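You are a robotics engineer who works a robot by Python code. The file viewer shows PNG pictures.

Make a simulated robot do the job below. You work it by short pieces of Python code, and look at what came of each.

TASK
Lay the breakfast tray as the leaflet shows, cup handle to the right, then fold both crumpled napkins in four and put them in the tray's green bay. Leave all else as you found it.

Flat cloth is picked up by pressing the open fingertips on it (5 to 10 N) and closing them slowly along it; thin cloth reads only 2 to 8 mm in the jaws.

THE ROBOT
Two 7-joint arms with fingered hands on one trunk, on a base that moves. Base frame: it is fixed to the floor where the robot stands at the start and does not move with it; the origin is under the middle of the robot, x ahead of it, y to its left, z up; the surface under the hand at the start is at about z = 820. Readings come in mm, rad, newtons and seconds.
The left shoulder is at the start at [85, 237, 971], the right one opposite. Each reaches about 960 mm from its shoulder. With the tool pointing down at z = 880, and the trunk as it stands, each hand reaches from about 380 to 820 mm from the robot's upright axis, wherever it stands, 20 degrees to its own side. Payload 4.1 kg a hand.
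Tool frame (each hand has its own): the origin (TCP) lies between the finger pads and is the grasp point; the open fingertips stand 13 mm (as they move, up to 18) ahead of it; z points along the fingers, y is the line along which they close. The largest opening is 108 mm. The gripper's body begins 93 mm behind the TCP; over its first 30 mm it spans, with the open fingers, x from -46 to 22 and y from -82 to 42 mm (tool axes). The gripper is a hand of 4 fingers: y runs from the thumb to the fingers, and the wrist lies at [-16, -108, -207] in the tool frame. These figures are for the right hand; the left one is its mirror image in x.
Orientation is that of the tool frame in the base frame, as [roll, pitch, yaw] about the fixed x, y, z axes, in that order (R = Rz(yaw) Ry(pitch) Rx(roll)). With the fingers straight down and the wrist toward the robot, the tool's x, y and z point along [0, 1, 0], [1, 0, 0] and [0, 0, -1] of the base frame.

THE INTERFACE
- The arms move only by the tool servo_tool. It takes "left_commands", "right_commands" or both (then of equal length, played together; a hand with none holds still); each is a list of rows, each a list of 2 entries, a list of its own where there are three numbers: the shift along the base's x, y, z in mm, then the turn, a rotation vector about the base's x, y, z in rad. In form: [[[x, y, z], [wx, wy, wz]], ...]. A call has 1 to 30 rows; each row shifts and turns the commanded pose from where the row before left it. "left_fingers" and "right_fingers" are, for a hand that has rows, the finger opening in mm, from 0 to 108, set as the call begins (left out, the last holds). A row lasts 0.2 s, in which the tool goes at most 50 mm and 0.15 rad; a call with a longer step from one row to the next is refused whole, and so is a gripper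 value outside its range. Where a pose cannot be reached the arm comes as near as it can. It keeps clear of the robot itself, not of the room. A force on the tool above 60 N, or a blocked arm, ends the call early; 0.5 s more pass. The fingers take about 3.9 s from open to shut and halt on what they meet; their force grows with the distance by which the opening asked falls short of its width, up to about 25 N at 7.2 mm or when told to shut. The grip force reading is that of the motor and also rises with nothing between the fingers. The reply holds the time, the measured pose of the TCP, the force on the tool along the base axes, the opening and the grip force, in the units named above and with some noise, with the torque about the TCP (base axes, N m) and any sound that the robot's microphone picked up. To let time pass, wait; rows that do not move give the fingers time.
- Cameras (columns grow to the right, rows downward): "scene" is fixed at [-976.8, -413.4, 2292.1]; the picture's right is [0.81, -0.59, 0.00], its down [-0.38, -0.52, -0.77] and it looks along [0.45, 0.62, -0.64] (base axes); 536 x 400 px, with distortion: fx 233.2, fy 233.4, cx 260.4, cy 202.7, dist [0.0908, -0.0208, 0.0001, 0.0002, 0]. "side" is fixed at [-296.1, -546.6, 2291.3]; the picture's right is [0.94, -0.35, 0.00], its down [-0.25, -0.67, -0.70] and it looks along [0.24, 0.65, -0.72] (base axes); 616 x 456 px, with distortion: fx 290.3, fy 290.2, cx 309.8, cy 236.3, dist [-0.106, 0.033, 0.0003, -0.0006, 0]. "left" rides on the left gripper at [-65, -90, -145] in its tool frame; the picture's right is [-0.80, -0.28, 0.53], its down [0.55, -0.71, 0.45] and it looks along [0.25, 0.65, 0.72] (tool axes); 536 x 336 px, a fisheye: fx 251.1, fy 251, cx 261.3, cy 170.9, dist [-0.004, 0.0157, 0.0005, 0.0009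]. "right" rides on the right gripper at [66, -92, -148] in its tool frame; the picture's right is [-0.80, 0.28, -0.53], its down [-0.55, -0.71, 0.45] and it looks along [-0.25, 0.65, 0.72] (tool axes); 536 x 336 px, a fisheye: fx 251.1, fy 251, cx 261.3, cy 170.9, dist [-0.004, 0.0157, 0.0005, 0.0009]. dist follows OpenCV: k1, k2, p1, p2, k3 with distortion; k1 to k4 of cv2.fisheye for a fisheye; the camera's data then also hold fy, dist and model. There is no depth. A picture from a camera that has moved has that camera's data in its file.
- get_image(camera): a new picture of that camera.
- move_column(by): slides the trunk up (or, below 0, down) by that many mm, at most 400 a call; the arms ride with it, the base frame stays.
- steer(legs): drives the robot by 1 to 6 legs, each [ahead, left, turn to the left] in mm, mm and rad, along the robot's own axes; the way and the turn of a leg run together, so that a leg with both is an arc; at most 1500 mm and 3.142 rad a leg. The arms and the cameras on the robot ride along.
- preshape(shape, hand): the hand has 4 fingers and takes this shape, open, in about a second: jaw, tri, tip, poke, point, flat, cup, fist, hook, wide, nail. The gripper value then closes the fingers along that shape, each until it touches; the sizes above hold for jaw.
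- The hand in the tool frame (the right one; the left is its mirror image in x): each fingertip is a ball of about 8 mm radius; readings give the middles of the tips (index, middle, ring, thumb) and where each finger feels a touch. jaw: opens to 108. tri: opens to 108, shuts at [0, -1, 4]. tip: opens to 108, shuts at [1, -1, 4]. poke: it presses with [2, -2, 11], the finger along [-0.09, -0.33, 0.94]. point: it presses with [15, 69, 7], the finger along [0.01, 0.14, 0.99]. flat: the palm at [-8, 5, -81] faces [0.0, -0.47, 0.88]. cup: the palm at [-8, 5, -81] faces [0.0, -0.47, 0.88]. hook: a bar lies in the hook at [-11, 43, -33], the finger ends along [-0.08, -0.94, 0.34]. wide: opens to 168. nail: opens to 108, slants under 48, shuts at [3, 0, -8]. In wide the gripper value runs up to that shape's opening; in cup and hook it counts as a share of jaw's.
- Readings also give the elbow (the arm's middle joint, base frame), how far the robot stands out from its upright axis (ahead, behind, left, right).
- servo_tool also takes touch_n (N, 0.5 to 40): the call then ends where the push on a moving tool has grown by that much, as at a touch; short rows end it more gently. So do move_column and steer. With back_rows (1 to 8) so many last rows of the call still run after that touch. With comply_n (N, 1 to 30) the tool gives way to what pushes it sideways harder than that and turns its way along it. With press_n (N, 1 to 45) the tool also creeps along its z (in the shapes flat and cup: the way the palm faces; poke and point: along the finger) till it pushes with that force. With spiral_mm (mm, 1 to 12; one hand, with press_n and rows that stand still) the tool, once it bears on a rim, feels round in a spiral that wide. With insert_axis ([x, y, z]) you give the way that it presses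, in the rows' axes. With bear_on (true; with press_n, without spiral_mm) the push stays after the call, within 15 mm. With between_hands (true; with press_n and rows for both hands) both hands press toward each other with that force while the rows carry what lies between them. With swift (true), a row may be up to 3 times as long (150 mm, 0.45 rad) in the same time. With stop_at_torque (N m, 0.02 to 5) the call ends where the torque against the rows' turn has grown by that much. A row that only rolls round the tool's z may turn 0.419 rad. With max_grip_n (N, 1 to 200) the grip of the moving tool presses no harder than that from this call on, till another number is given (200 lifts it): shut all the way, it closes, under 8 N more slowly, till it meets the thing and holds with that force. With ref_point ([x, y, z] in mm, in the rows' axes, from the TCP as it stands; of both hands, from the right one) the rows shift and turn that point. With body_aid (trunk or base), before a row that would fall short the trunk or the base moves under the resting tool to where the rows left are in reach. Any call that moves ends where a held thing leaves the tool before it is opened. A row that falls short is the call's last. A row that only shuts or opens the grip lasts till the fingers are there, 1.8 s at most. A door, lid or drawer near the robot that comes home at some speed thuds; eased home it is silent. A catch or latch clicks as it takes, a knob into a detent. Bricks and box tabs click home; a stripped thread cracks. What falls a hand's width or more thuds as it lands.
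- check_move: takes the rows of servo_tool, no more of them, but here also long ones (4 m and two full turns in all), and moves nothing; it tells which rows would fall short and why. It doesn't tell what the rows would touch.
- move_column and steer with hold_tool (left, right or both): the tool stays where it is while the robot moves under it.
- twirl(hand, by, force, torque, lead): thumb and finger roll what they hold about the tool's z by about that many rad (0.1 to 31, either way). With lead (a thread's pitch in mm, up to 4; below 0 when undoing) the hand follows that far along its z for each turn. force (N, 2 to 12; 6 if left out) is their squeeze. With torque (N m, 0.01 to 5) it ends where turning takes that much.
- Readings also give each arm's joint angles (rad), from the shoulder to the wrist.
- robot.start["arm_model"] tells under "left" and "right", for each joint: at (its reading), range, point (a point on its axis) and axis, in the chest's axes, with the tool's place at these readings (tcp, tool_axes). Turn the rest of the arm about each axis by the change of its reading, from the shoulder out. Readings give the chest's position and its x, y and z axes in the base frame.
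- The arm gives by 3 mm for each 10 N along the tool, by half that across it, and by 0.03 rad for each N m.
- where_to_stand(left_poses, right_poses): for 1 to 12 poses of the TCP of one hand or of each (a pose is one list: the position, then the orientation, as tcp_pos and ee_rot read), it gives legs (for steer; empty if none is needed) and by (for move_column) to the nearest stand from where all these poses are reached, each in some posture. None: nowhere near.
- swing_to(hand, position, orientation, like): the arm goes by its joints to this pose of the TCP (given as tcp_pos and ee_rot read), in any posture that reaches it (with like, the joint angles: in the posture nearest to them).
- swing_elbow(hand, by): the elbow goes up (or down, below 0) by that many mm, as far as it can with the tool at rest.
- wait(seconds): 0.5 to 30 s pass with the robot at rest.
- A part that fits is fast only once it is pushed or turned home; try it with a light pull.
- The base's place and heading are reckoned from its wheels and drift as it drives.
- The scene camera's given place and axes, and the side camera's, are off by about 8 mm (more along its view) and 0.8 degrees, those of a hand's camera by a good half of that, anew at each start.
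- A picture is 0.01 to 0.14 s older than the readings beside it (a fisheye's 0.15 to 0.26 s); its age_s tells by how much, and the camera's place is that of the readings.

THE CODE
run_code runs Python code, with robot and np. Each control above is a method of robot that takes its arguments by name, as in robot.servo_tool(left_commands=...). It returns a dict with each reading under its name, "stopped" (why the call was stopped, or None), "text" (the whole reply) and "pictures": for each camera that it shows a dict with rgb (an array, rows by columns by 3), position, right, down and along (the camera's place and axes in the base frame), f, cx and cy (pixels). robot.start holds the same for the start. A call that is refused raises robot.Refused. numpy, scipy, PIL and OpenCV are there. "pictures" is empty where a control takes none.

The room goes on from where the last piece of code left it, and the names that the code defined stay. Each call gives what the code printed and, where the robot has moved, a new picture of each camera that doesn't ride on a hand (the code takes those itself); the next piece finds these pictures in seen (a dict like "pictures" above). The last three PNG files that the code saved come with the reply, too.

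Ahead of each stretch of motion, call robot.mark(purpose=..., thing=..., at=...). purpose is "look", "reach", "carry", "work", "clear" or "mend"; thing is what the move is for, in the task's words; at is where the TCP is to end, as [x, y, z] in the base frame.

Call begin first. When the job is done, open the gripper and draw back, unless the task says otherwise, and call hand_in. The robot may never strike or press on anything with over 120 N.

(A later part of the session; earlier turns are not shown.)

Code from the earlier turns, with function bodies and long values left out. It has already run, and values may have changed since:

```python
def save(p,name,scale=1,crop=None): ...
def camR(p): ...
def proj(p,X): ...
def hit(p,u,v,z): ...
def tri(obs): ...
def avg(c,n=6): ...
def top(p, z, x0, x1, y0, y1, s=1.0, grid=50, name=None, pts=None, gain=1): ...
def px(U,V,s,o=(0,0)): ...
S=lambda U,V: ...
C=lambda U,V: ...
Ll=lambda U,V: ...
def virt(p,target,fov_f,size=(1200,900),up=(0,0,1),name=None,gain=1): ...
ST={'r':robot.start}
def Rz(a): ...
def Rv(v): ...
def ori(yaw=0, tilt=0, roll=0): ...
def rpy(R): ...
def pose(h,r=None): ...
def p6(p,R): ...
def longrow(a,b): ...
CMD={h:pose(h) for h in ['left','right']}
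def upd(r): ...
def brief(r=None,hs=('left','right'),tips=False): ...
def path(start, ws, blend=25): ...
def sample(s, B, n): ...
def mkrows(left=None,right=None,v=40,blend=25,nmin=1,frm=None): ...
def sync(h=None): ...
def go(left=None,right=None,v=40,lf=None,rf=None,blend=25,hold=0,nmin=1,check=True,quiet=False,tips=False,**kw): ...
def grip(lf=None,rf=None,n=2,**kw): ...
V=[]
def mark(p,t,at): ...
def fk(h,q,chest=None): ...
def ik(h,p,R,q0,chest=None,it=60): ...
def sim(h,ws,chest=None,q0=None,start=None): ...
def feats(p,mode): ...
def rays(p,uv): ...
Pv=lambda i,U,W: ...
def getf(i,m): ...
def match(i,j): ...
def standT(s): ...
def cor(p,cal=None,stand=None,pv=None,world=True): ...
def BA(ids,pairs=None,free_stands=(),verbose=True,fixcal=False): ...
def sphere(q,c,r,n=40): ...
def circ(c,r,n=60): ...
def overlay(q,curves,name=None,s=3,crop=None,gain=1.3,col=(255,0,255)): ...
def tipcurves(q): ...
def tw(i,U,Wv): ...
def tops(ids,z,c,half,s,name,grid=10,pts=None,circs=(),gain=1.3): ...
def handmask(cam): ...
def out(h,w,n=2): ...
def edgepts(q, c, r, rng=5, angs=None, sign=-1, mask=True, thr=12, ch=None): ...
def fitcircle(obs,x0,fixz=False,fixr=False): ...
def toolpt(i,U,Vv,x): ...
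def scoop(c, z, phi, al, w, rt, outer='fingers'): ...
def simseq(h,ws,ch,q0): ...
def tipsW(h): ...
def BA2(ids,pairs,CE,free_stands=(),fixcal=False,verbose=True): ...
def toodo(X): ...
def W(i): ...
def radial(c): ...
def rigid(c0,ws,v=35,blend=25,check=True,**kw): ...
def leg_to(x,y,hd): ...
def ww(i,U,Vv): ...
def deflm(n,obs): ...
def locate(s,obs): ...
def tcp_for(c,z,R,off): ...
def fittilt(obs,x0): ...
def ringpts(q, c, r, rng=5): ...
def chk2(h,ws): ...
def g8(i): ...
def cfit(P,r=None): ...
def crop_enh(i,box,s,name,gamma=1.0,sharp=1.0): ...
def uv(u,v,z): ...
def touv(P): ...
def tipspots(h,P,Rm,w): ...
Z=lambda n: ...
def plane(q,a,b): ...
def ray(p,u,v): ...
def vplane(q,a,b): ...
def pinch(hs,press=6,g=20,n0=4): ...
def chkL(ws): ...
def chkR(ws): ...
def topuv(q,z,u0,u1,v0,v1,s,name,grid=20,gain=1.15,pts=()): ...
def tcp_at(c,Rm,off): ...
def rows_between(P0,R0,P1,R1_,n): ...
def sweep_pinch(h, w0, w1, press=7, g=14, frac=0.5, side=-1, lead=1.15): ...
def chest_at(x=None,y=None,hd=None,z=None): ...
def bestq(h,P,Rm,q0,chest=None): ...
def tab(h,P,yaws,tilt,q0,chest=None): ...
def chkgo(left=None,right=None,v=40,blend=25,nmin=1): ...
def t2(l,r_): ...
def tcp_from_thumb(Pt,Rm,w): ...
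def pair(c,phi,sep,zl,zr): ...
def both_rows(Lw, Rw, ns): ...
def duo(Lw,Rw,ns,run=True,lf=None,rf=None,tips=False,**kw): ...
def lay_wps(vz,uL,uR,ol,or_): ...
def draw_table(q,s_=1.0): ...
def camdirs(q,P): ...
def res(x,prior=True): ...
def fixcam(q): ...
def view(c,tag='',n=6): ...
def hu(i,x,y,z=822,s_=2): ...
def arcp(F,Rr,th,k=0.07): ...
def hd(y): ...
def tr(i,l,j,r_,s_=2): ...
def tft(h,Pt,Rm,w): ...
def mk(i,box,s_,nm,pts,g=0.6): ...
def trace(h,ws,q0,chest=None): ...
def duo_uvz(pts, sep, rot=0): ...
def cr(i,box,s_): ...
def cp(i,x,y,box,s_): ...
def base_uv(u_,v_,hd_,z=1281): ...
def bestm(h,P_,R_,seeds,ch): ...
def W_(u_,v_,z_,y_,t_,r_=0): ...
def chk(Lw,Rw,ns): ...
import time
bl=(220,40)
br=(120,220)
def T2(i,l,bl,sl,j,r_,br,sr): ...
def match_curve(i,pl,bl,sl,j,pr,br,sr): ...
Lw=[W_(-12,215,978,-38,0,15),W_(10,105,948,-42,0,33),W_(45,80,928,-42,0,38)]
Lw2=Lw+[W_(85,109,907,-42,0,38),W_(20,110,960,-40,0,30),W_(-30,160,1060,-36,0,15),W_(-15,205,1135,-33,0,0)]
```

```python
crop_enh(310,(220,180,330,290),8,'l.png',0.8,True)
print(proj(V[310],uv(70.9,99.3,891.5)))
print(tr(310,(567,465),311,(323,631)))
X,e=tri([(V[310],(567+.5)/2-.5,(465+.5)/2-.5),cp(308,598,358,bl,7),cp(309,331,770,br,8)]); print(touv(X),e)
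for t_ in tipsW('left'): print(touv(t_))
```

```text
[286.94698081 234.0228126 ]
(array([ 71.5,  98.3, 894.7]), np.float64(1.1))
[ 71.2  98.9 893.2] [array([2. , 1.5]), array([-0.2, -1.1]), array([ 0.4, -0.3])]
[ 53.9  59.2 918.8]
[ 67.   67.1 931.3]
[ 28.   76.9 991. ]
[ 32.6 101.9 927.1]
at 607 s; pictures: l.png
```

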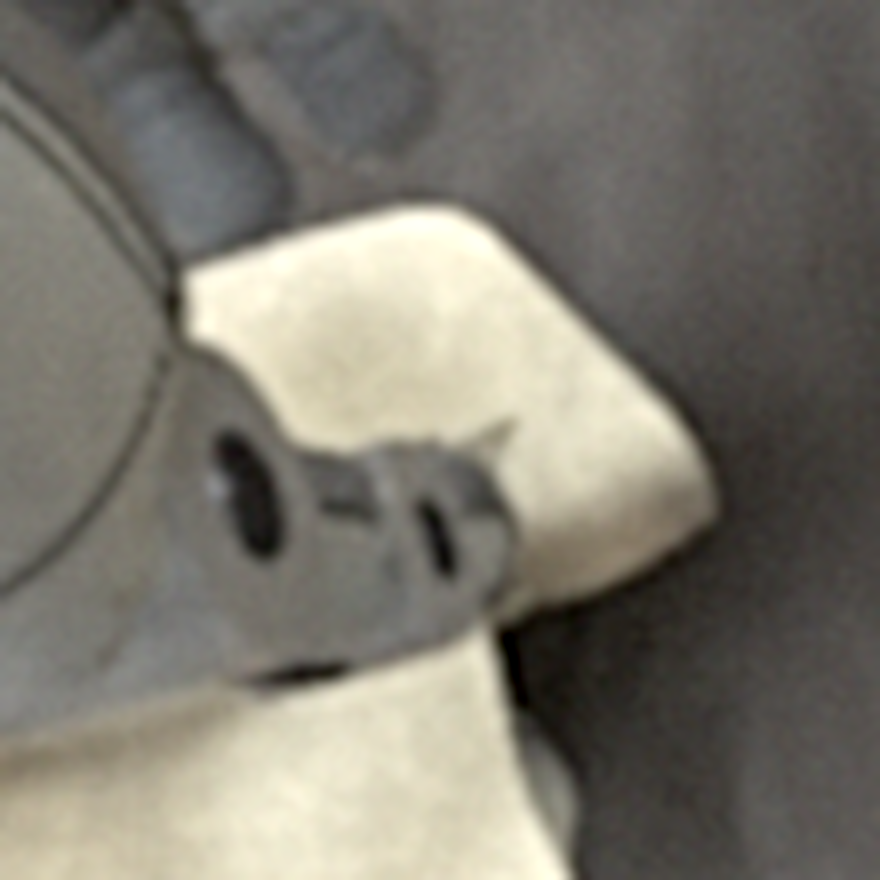

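```python
mark('reach','cream napkin',uv(85,107,908))
r=duo([W_(85,107,908,-42,0,38)],None,[5])
time.sleep(0.6)
_=view('left','at grasp',4); _=view('right','at grasp',4); print(len(V))
crop_enh(312,(200,160,340,300),6,'l.png',0.8,True)
crop_enh(313,(120,220,260,336),7,'r.png',0.8,True)
```

```text
t 608.1 stopped: None | base [-28.0, -302.5, 0.169] chest z 1282.3
  left [ 592.6 -457.6  907.7] rot [ 37.8   0.1 -41.8] F [-1.2, 0.9, 4.4] T [-0.1, 0.3, -0.01] w 29.2 g 0.1 q [1.368, -0.101, -1.735, 1.342, 0.408, -1.314, 0.991] elb [377.0, -146.0, 1176.0]
   > left joints allow a turn about the tool's z of: [1.222, -0.524]
  uv left [ 84.  106.9 907.7] err [-0.9 -0.4 -0.3]
314
at 609 s; pictures: scene, side, l.png, r.png
```

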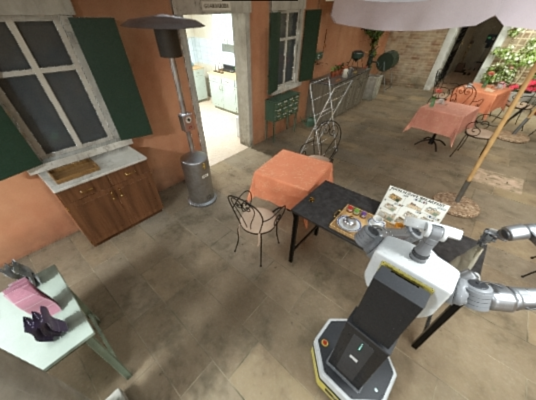

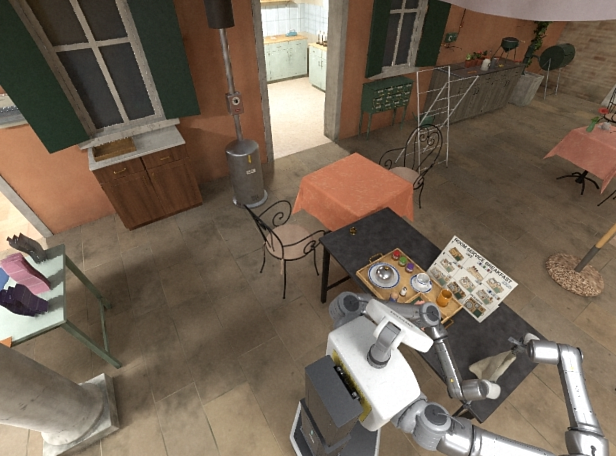

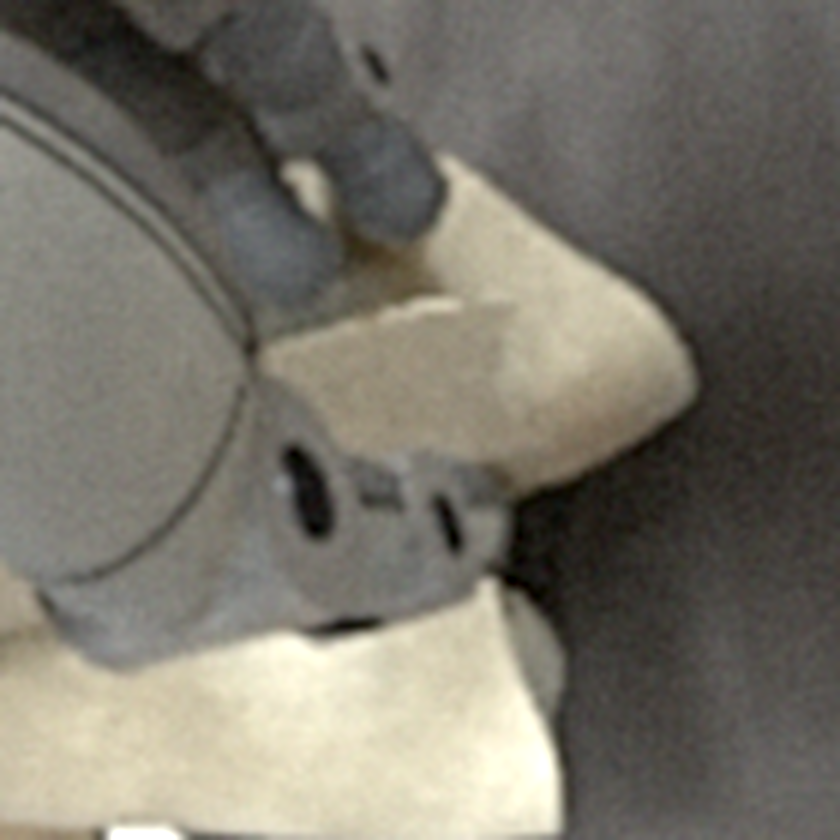

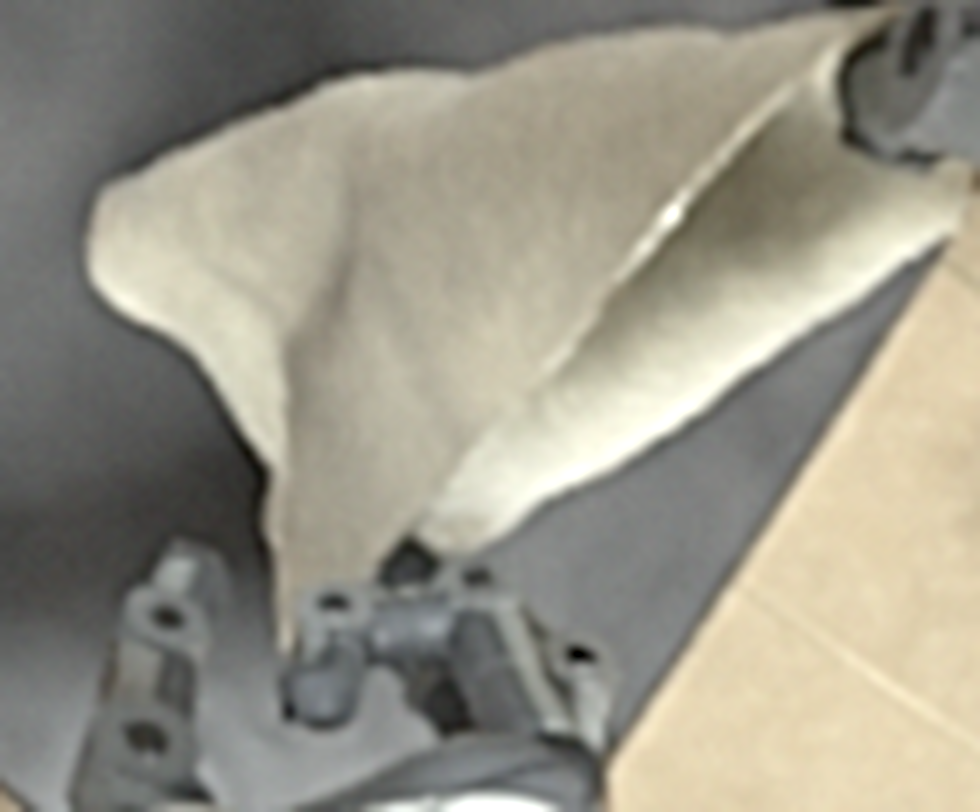

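```python
mark('reach','cream napkin',uv(85,107,908))
r=upd(robot.servo_tool(left_commands=Z(8),left_fingers=0,max_grip_n=14)); brief(r,['left'],True)
time.sleep(0.5)
_=view('left','closed',4); _=view('right','closed',4); print(len(V))
crop_enh(314,(200,160,340,300),6,'l.png',0.8,True)
crop_enh(315,(120,220,260,336),7,'r.png',0.8,True)
```

```text
t 612.2 stopped: None | base [-27.9, -302.5, 0.169] chest z 1282.3
  left [ 592.5 -457.7  907.9] rot [ 37.8   0.1 -41.8] F [-1.0, 1.0, 4.8] T [-0.09, 0.3, 0.0] w 0.0 g 14.3 q [1.368, -0.103, -1.735, 1.344, 0.408, -1.316, 0.991] elb [377.0, -146.0, 1176.0]
    tips [[-9.0, 3.7, 5.2], [9.1, 2.3, 4.1], [27.4, -5.2, -70.6], [-1.0, -7.0, 4.6]]
   > left_mean force: [-1.07, 1.03, 4.65]
   > right_mean force: [-1.74, -0.57, -1.0]
   > left joints allow a turn about the tool's z of: [1.222, -0.524]
316
at 613 s; pictures: scene, side, l.png, r.png
```

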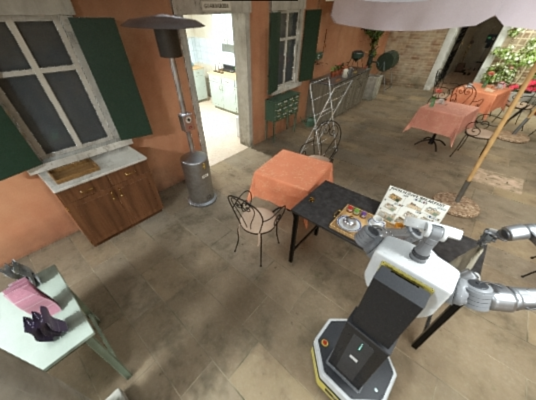

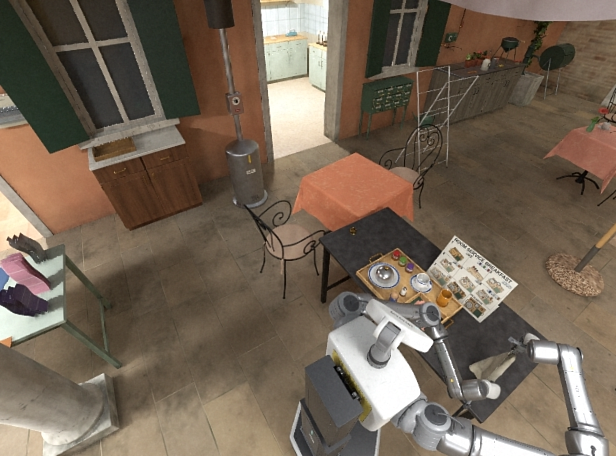

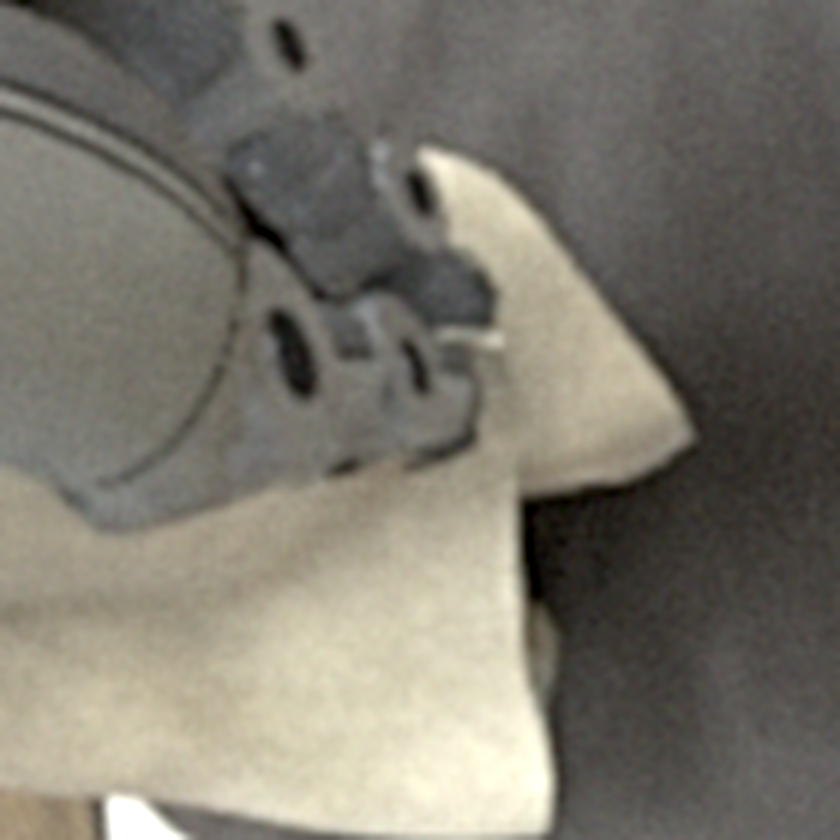

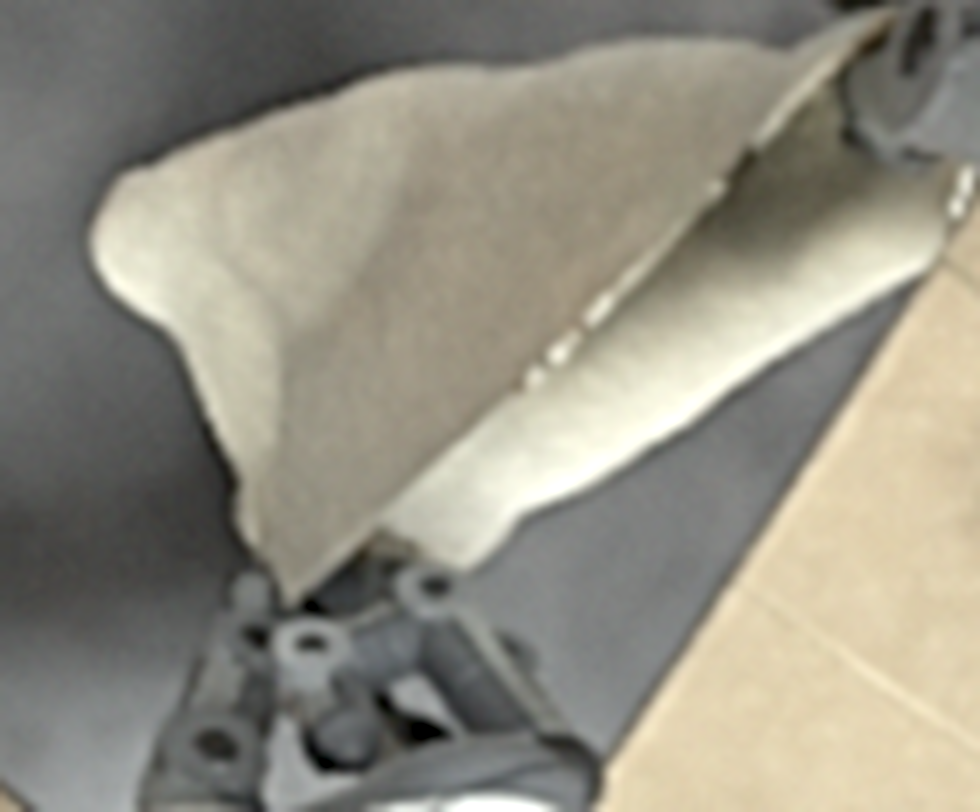

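```python
R0=touv(CMD['right'][0]); L0=touv(CMD['left'][0]); d0=L0-R0; print(R0,L0,d0,np.linalg.norm(d0))
th0=np.degrees(np.arccos(-d0[2]/np.linalg.norm(d0)))
Rend=np.array([228,205,1142.])
Lw=[];Rw=[]
for s in (0.2,0.45,0.72,1.0):
    th=np.radians(th0+(90-th0)*s); rad=np.interp(s,[0,0.2,0.45,1],[265,255,249,244]); az=np.radians(np.interp(s,[0,0.6,1],[19.5,4,0]))
    Rp=R0+(Rend-R0)*s; Lp=Rp+rad*np.array([-np.sin(th)*np.cos(az),-np.sin(th)*np.sin(az),-np.cos(th)])
    Rw.append((uv(*Rp),ori(25+3*s,0,0))); Lw.append((uv(*Lp),ori(-42+9*s,0,38*(1-s))))
    print(np.round(Lp),np.round(Rp))
duo(Lw,Rw,[4,4,4,5],run=False)
mark('work','cream napkin',Lw[-1][0])
r=duo(Lw,Rw,[4,4,4,5])
time.sleep(1.5)
_=view('left','hang',6); _=view('right','hang',6); print(len(V))
save(V[-2],'l.png',2); save(V[-1],'r.png',2)
```

```text
[ 150.1  130.1 1164.2] [ 85. 107. 908.] [ -65.1  -23.1 -256.2] 265.34894007702394
[ 42. 113. 939.] [ 166.  145. 1160.]
[ -0. 138. 990.] [ 185.  164. 1154.]
[ -24.  173. 1060.] [ 206.  184. 1148.]
[ -16.  205. 1142.] [ 228.  205. 1142.]
n 17 {'left': (np.float64(23.5), np.float64(0.05)), 'right': (np.float64(8.3), np.float64(0.004))} sep [265, 264, 261, 257, 255, 253, 251, 250, 248, 248, 248, 248, 245, 242, 241, 241, 243, 244]
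every row is in reach
t 620.2 stopped: None | base [-28.0, -302.5, 0.169] chest z 1281.6
  left [ 473.5 -383.9 1142.3] rot [ -0.1  -0.2 -32.9] F [0.5, 1.0, 1.5] T [0.03, 0.15, -0.03] w 0.0 g 14.1 q [1.429, 0.372, -1.136, 2.164, 0.918, -1.541, 1.255] elb [400.0, 20.0, 1260.0]
  right [ 711.5 -330.3 1141.9] rot [ 0.  -0.2 27.8] F [-1.9, 3.1, -2.3] T [-0.2, -0.44, -0.14] w 0.0 g 14.0 q [1.408, 0.983, -1.117, 1.47, -1.827, 1.117, -2.623] elb [449.0, -681.0, 1328.0]
   > left joints allow a turn about the tool's z of: [1.571, -1.92]
   > right joints allow a turn about the tool's z of: [2.443, -0.175]
  uv left [ -16.5  204.4 1142.3] err [-0.4 -0.7  0.3]
  uv right [ 227.5  205.7 1141.9] err [-0.7  0.5 -0.1]
318
at 623 s; pictures: scene, side, l.png, r.png
```

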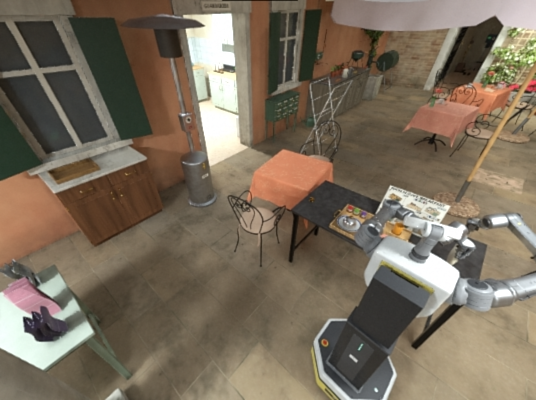

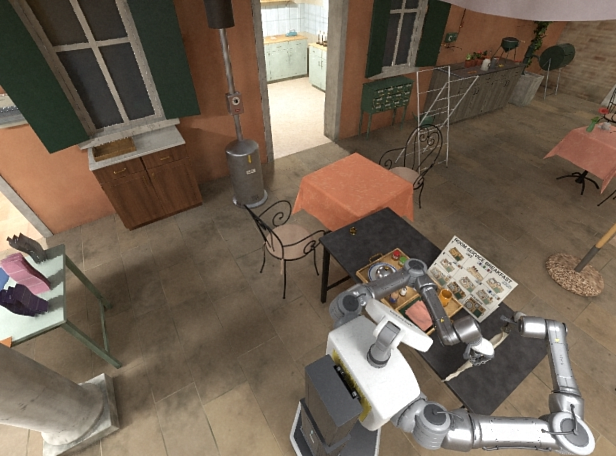

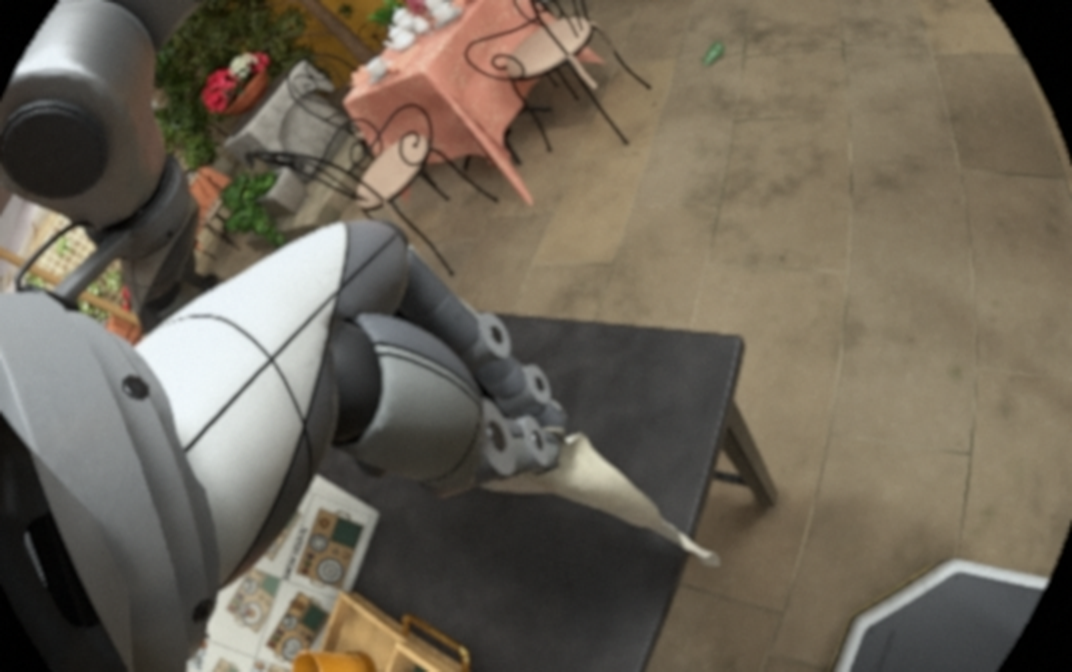

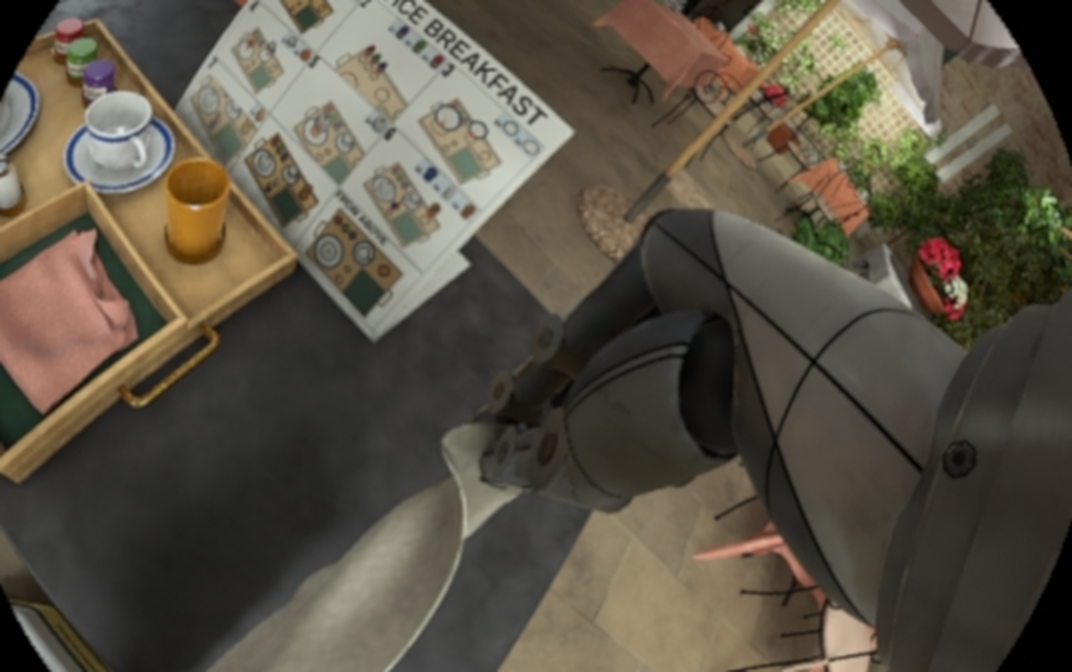

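```python
_=view('side','hang',10); _=view('scene','hang',10); print(len(V))
crop_enh(318,(420,290,550,400),8,'s.png',0.8,True)
crop_enh(316,(220,190,380,300),7,'l.png',0.8,True)
crop_enh(317,(90,190,290,336),5,'r.png',0.8,True)
for z in (850,865,880): print(z,hu(316,716,562,z))
```

```text
320
850 [-40.2 229.2 850. ]
865 [-43.3 229.2 865. ]
880 [-46.4 229.2 880. ]
at 627 s; pictures: s.png, l.png, r.png
```

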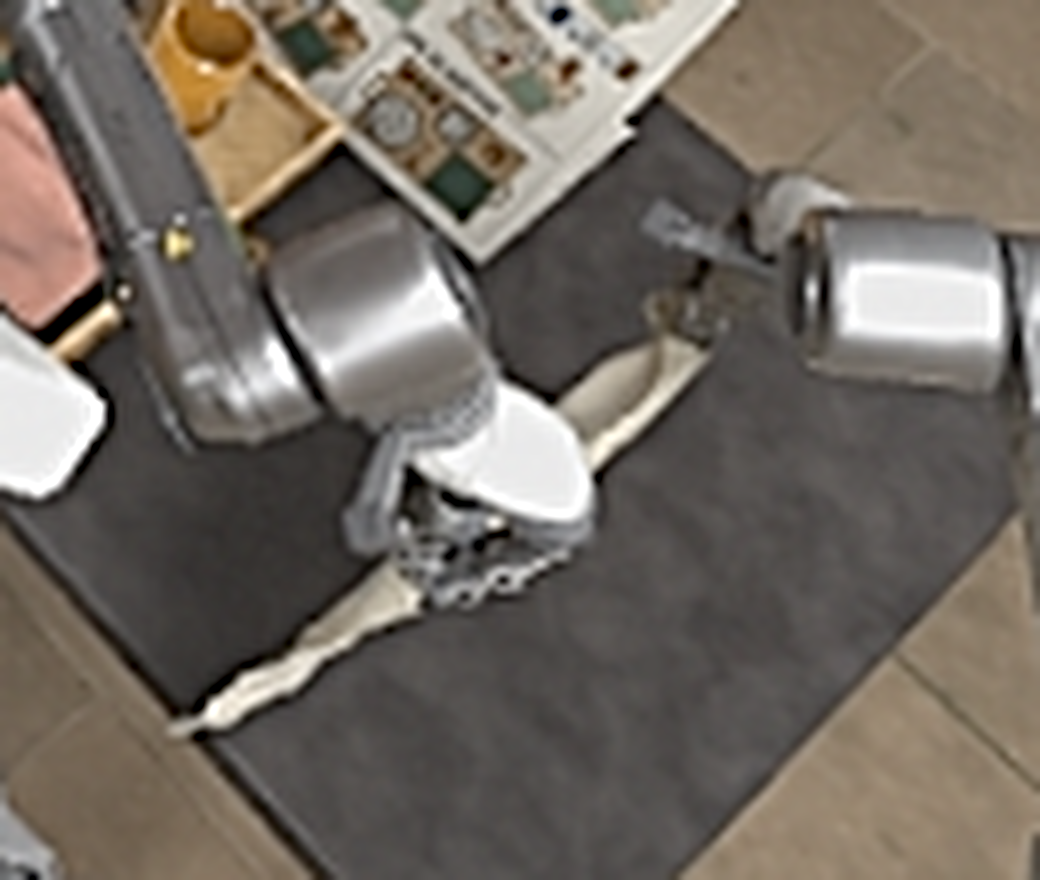

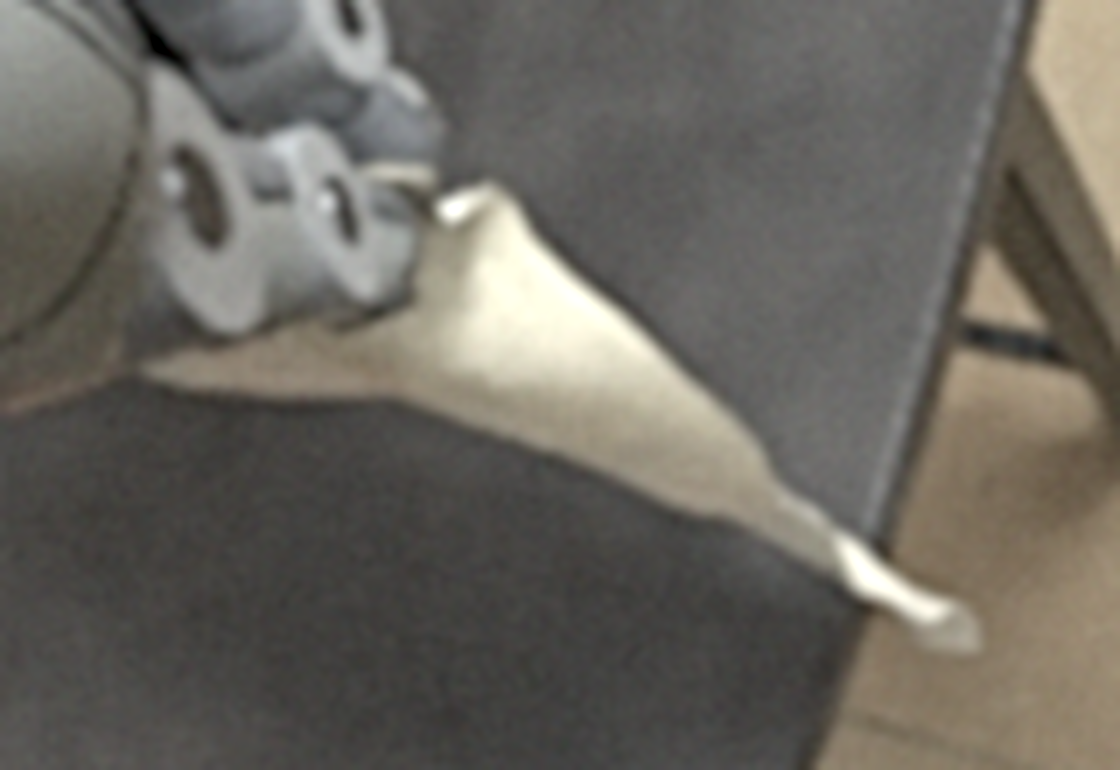

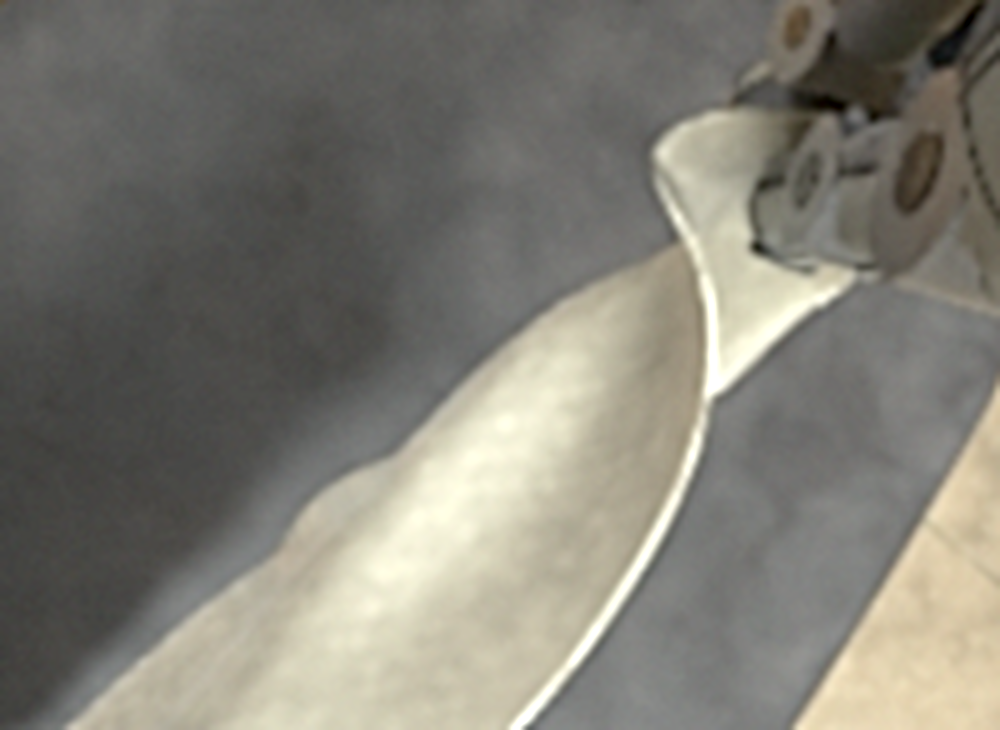

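```python
def toolpt(i,c,h,ypl):
    P_,R_=V[i]['tcp']; q_,x_,y_=c
    d_=ray(q_,x_,y_); d_=d_[1] if isinstance(d_,tuple) else d_
    o_=R_.T@(q_['position']-P_); d_=R_.T@d_
    s_=(ypl-o_[1])/d_[1]; return np.round(o_+s_*d_,1)
for p in [(650,150),(690,120),(720,110),(780,110),(835,115),(850,280),(800,320),(715,400),(780,215)]:
    print(p,toolpt(317,cp(317,*p,(90,190),5),'right',-1),toolpt(317,cp(317,*p,(90,190),5),'right',-8))
for p in [(365,172),(432,178),(445,212),(490,183)]:
    print('L',p,toolpt(316,cp(316,*p,(220,190),7),'left',-1))
print('far-bottom corner guess px',[np.round((np.array(proj(V[317],uv(250,v_,z_)))+.5-np.array([90,190]))*5) for v_,z_ in [(205,865),(180,865),(230,865)]])
crop_enh(319,(420,210,520,300),10,'s.png',0.8,True)
```

```text
(650, 150) [21.3 -1.  27. ] [24.7 -8.  13.3]
(690, 120) [21.4 -1.  11.9] [24.7 -8.  -0.6]
(720, 110) [19.8 -1.   4.7] [23.3 -8.  -7.2]
(780, 110) [14.4 -1.  -3.9] [ 18.3  -8.  -15.2]
(835, 115) [  8.9  -1.  -10.2] [ 13.3  -8.  -21. ]
(850, 280) [-20.9  -1.   31.6] [-14.2  -8.   17.5]
(800, 320) [-25.7  -1.   57. ] [-18.7  -8.   40.9]
(715, 400) [-41.5  -1.  124.1] [-33.2  -8.  102.7]
(780, 215) [-1.7 -1.  23.5] [ 3.5 -8.  10.1]
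L (365, 172) [-6.7 -1.   2.7]
L (432, 178) [-10.6  -1.   11.7]
L (445, 212) [-7.7 -1.  20.1]
L (490, 183) [-14.2  -1.   19.9]
far-bottom corner guess px [array([458., 348.]), array([511., 398.]), array([405., 297.])]
at 627 s; pictures: s.png
```

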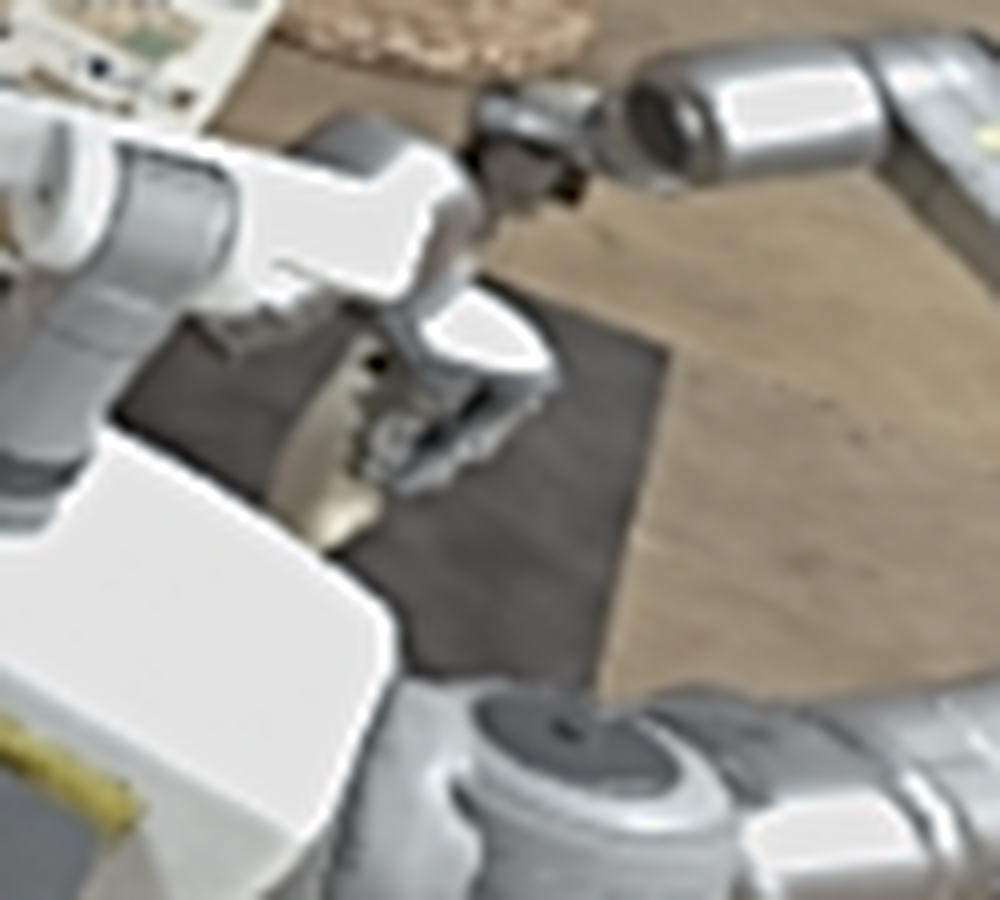

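```python
Lw,Rw=lay_wps([(212,1108),(168,1075),(113,1025),(63,975)],-5,248,(-34,0,0),(25,0,0))
duo(Lw,Rw,[5,4,5,5],run=False)
mark('work','cream napkin',Rw[-1][0])
r=duo(Lw,Rw,[5,4,5,5])
time.sleep(1.0)
_=view('left','laid',6); _=view('right','laid',6); _=view('side','laid',8); print(len(V))
save(V[-3],'l.png',2); save(V[-2],'r.png',2); crop_enh(len(V)-1,(420,290,560,420),7,'s.png',0.8,True)
```

```text
n 19 {'left': (np.float64(17.8), np.float64(0.004)), 'right': (np.float64(17.8), np.float64(0.011))} sep [244, 245, 248, 250, 251, 252, 253, 253, 253, 253, 253, 253, 253, 252, 252, 252, 253, 253, 253, 252]
every row is in reach
t 634.3 stopped: None | base [-27.9, -302.5, 0.169] chest z 1281.2
  left [ 515.2 -519.7  975. ] rot [  0.    0.1 -34. ] F [0.2, 0.6, 1.8] T [0.08, 0.18, -0.1] w 0.0 g 14.3 q [1.312, 0.0, -1.407, 1.616, 0.641, -1.255, 1.204] elb [384.0, -106.0, 1172.0]
  right [ 762.1 -464.6  974.7] rot [-0.1 -0.1 25. ] F [-2.8, 0.7, 0.2] T [-0.08, -0.42, 0.02] w 0.0 g 14.2 q [1.098, 1.049, -1.143, 1.278, -1.799, 0.789, -2.904] elb [415.0, -735.0, 1245.0]
   > left joints allow a turn about the tool's z of: [1.745, -0.698]
   > right joints allow a turn about the tool's z of: [2.094, 0.0]
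  uv left [ -4.9  62.8 975. ] err [ 0.1 -0.2  0. ]
  uv right [248.   63.6 974.7] err [-0.1  0.6 -0.3]
323
at 637 s; pictures: scene, side, l.png, r.png, s.png
```

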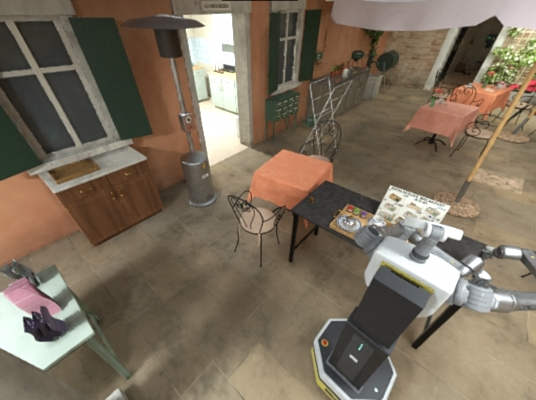

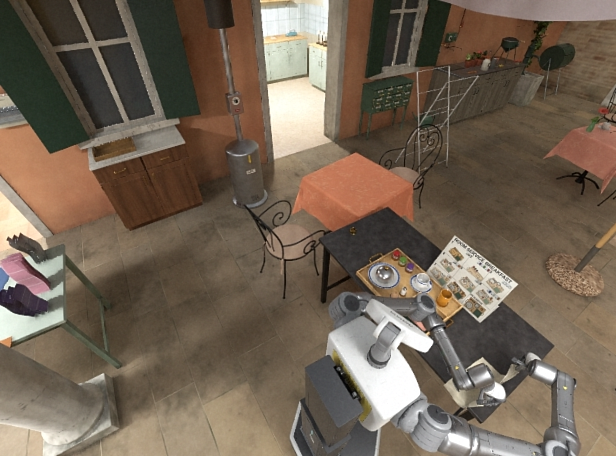

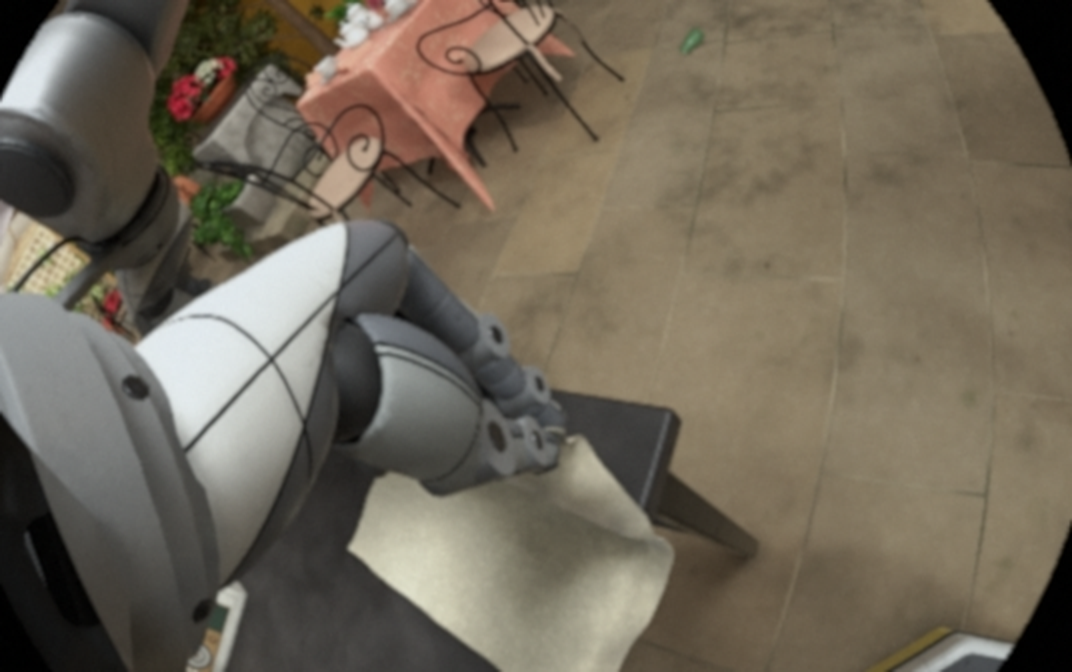

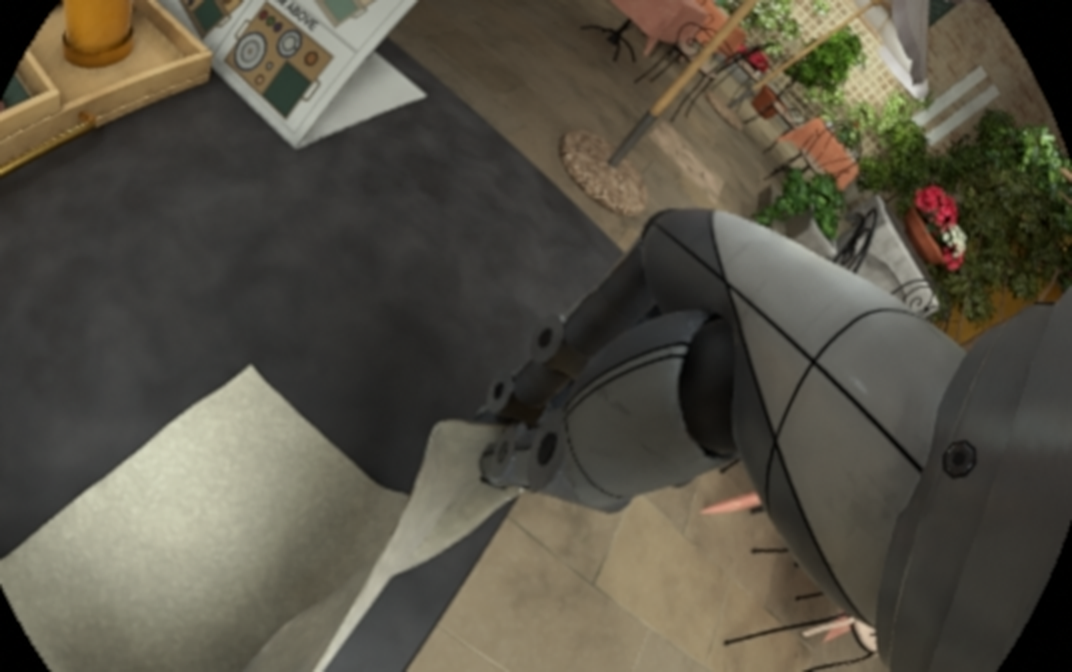

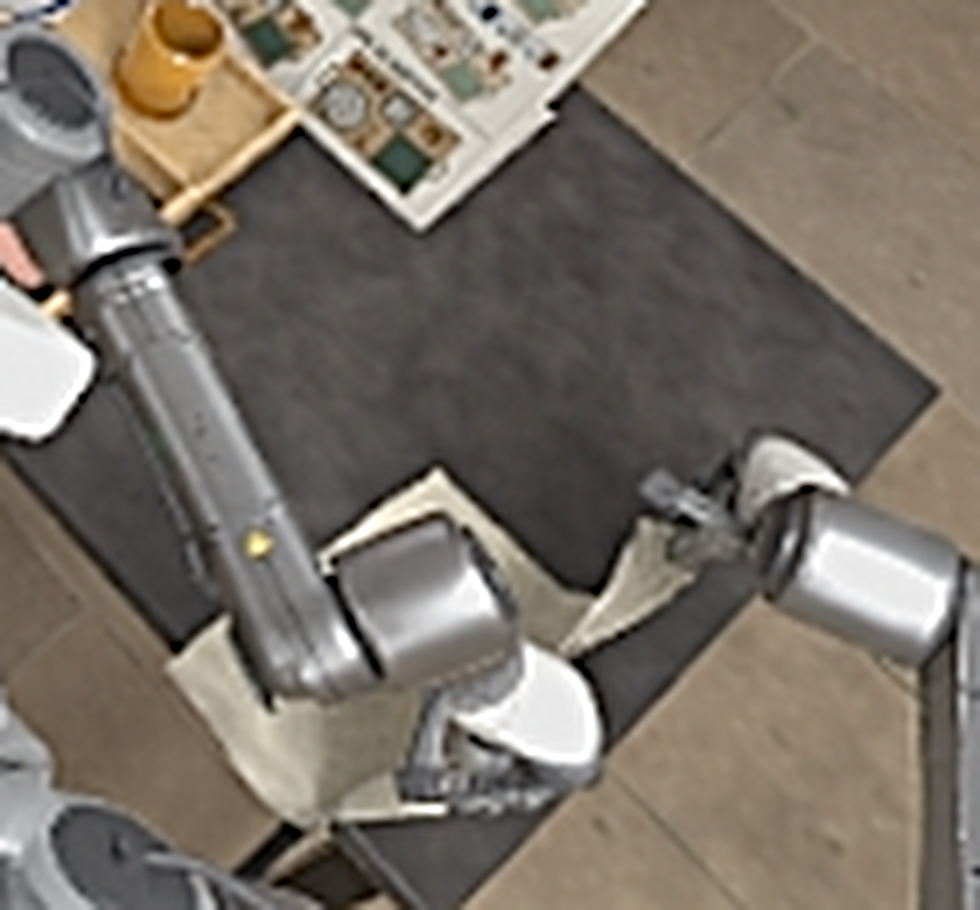

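```python
print('far corner',tr(320,(348,548),321,(250,365)),hu(321,250,365,823),hu(320,348,548,823))
print('hem R',[hu(321,*p,823) for p in [(190,412),(110,478),(0,560)]])
print('hem L',[hu(320,*p,823) for p in [(400,594),(450,635),(497,670)]])
print('far side',[hu(321,*p,823) for p in [(290,403),(330,443),(375,482)]])
print('near side',[hu(320,*p,820) for p in [(622,670),(645,632),(665,590),(673,550)]],[hu(320,*p,812) for p in [(622,670),(645,632)]])
for nm,p in [('far',(437,467)),('near',(166,662)),('tablefarR',(940,390)),('front',(180,650)),('front0',(10,455))]:
    c=cp(322,*p,(420,290),7); print(nm,np.round(touv(hit(c[0],c[1],c[2],820)),1))
```

```text
far corner (array([252.7, 189.1, 827.4]), np.float64(0.1)) [254.3 190.6 823. ] [258.  190.3 823. ]
hem R [array([204.9, 193.1, 823. ]), array([142.4, 196.7, 823. ]), array([ 61.6, 208.1, 823. ])]
hem L [array([173.3, 198.8, 823. ]), array([109.9, 205.6, 823. ]), array([ 60.6, 210.6, 823. ])]
far side [array([256. , 155.3, 823. ]), array([255.6, 120.1, 823. ]), array([256.8,  83.3, 823. ])]
near side [array([-22.7, 172.2, 820. ]), array([-27.9, 143.7, 820. ]), array([-31. , 114.4, 820. ]), array([-27.7,  88.9, 820. ])] [array([-20.2, 174.4, 812. ]), array([-25.5, 145.1, 812. ])]
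far [257.2 189.3 820. ]
near [-23.8 215.5 820. ]
tablefarR [646.8 -10.3 820. ]
front [ -9.2 215.2 820. ]
front0 [ -4.7 383.5 820. ]
at 637 s; pictures: none, as the robot has not moved
```

```python
arc=[(22,962),(54,940),(92,907),(116,872),(126,842)]
Lw=[];Rw=[]
for k,(dv,z_) in enumerate(arc):
    s=(k+1)/len(arc)
    Lw.append(W_(-5-5*s,(70 if k==0 else 75)+dv,z_,-34,0,0)); Rw.append(W_(248-8*s,(56 if k==0 else 50)+dv,z_+1,25,0,0))
duo(Lw,Rw,[3,3,3,3,4],run=False)
mark('work','cream napkin',Rw[-1][0])
r=duo(Lw,Rw,[3,3,3,3,4])
time.sleep(1.0)
_=view('left','folded',6); _=view('right','folded',6); _=view('side','folded',8); print(len(V))
save(V[-3],'l.png',2); save(V[-2],'r.png',2); crop_enh(len(V)-1,(420,290,560,420),7,'s.png',0.8,True)
```

```text
n 16 {'left': (np.float64(19.1), np.float64(0.0)), 'right': (np.float64(19.5), np.float64(0.0))} sep [252, 252, 252, 252, 252, 252, 253, 252, 252, 252, 252, 251, 251, 251, 251, 251, 251]
every row is in reach
t 643.5 stopped: None | base [-27.9, -302.5, 0.169] chest z 1281.7
  left [ 480.6 -385.9  841.5] rot [  0.   0. -34.] F [0.3, 1.5, 2.2] T [0.07, 0.19, 0.01] w 0.0 g 14.4 q [1.016, 0.276, -1.588, 1.808, 0.34, -1.122, 1.237] elb [338.0, 21.0, 1087.0]
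  right [ 730.  -356.4  842.8] rot [-0.1 -0.1 24.9] F [-1.5, 3.3, -0.8] T [-0.42, -0.4, -0.14] w 0.0 g 13.8 q [1.037, 0.778, -1.236, 1.21, -2.136, 0.696, -2.585] elb [439.0, -658.0, 1173.0]
   > left joints allow a turn about the tool's z of: [0.873, -2.094]
   > right joints allow a turn about the tool's z of: [2.094, -0.175]
  uv left [-10.  200.9 841.5] err [ 0.  -0.1 -0.5]
  uv right [239.9 176.2 842.8] err [-0.1  0.2 -0.2]
326
at 646 s; pictures: scene, side, l.png, r.png, s.png
```

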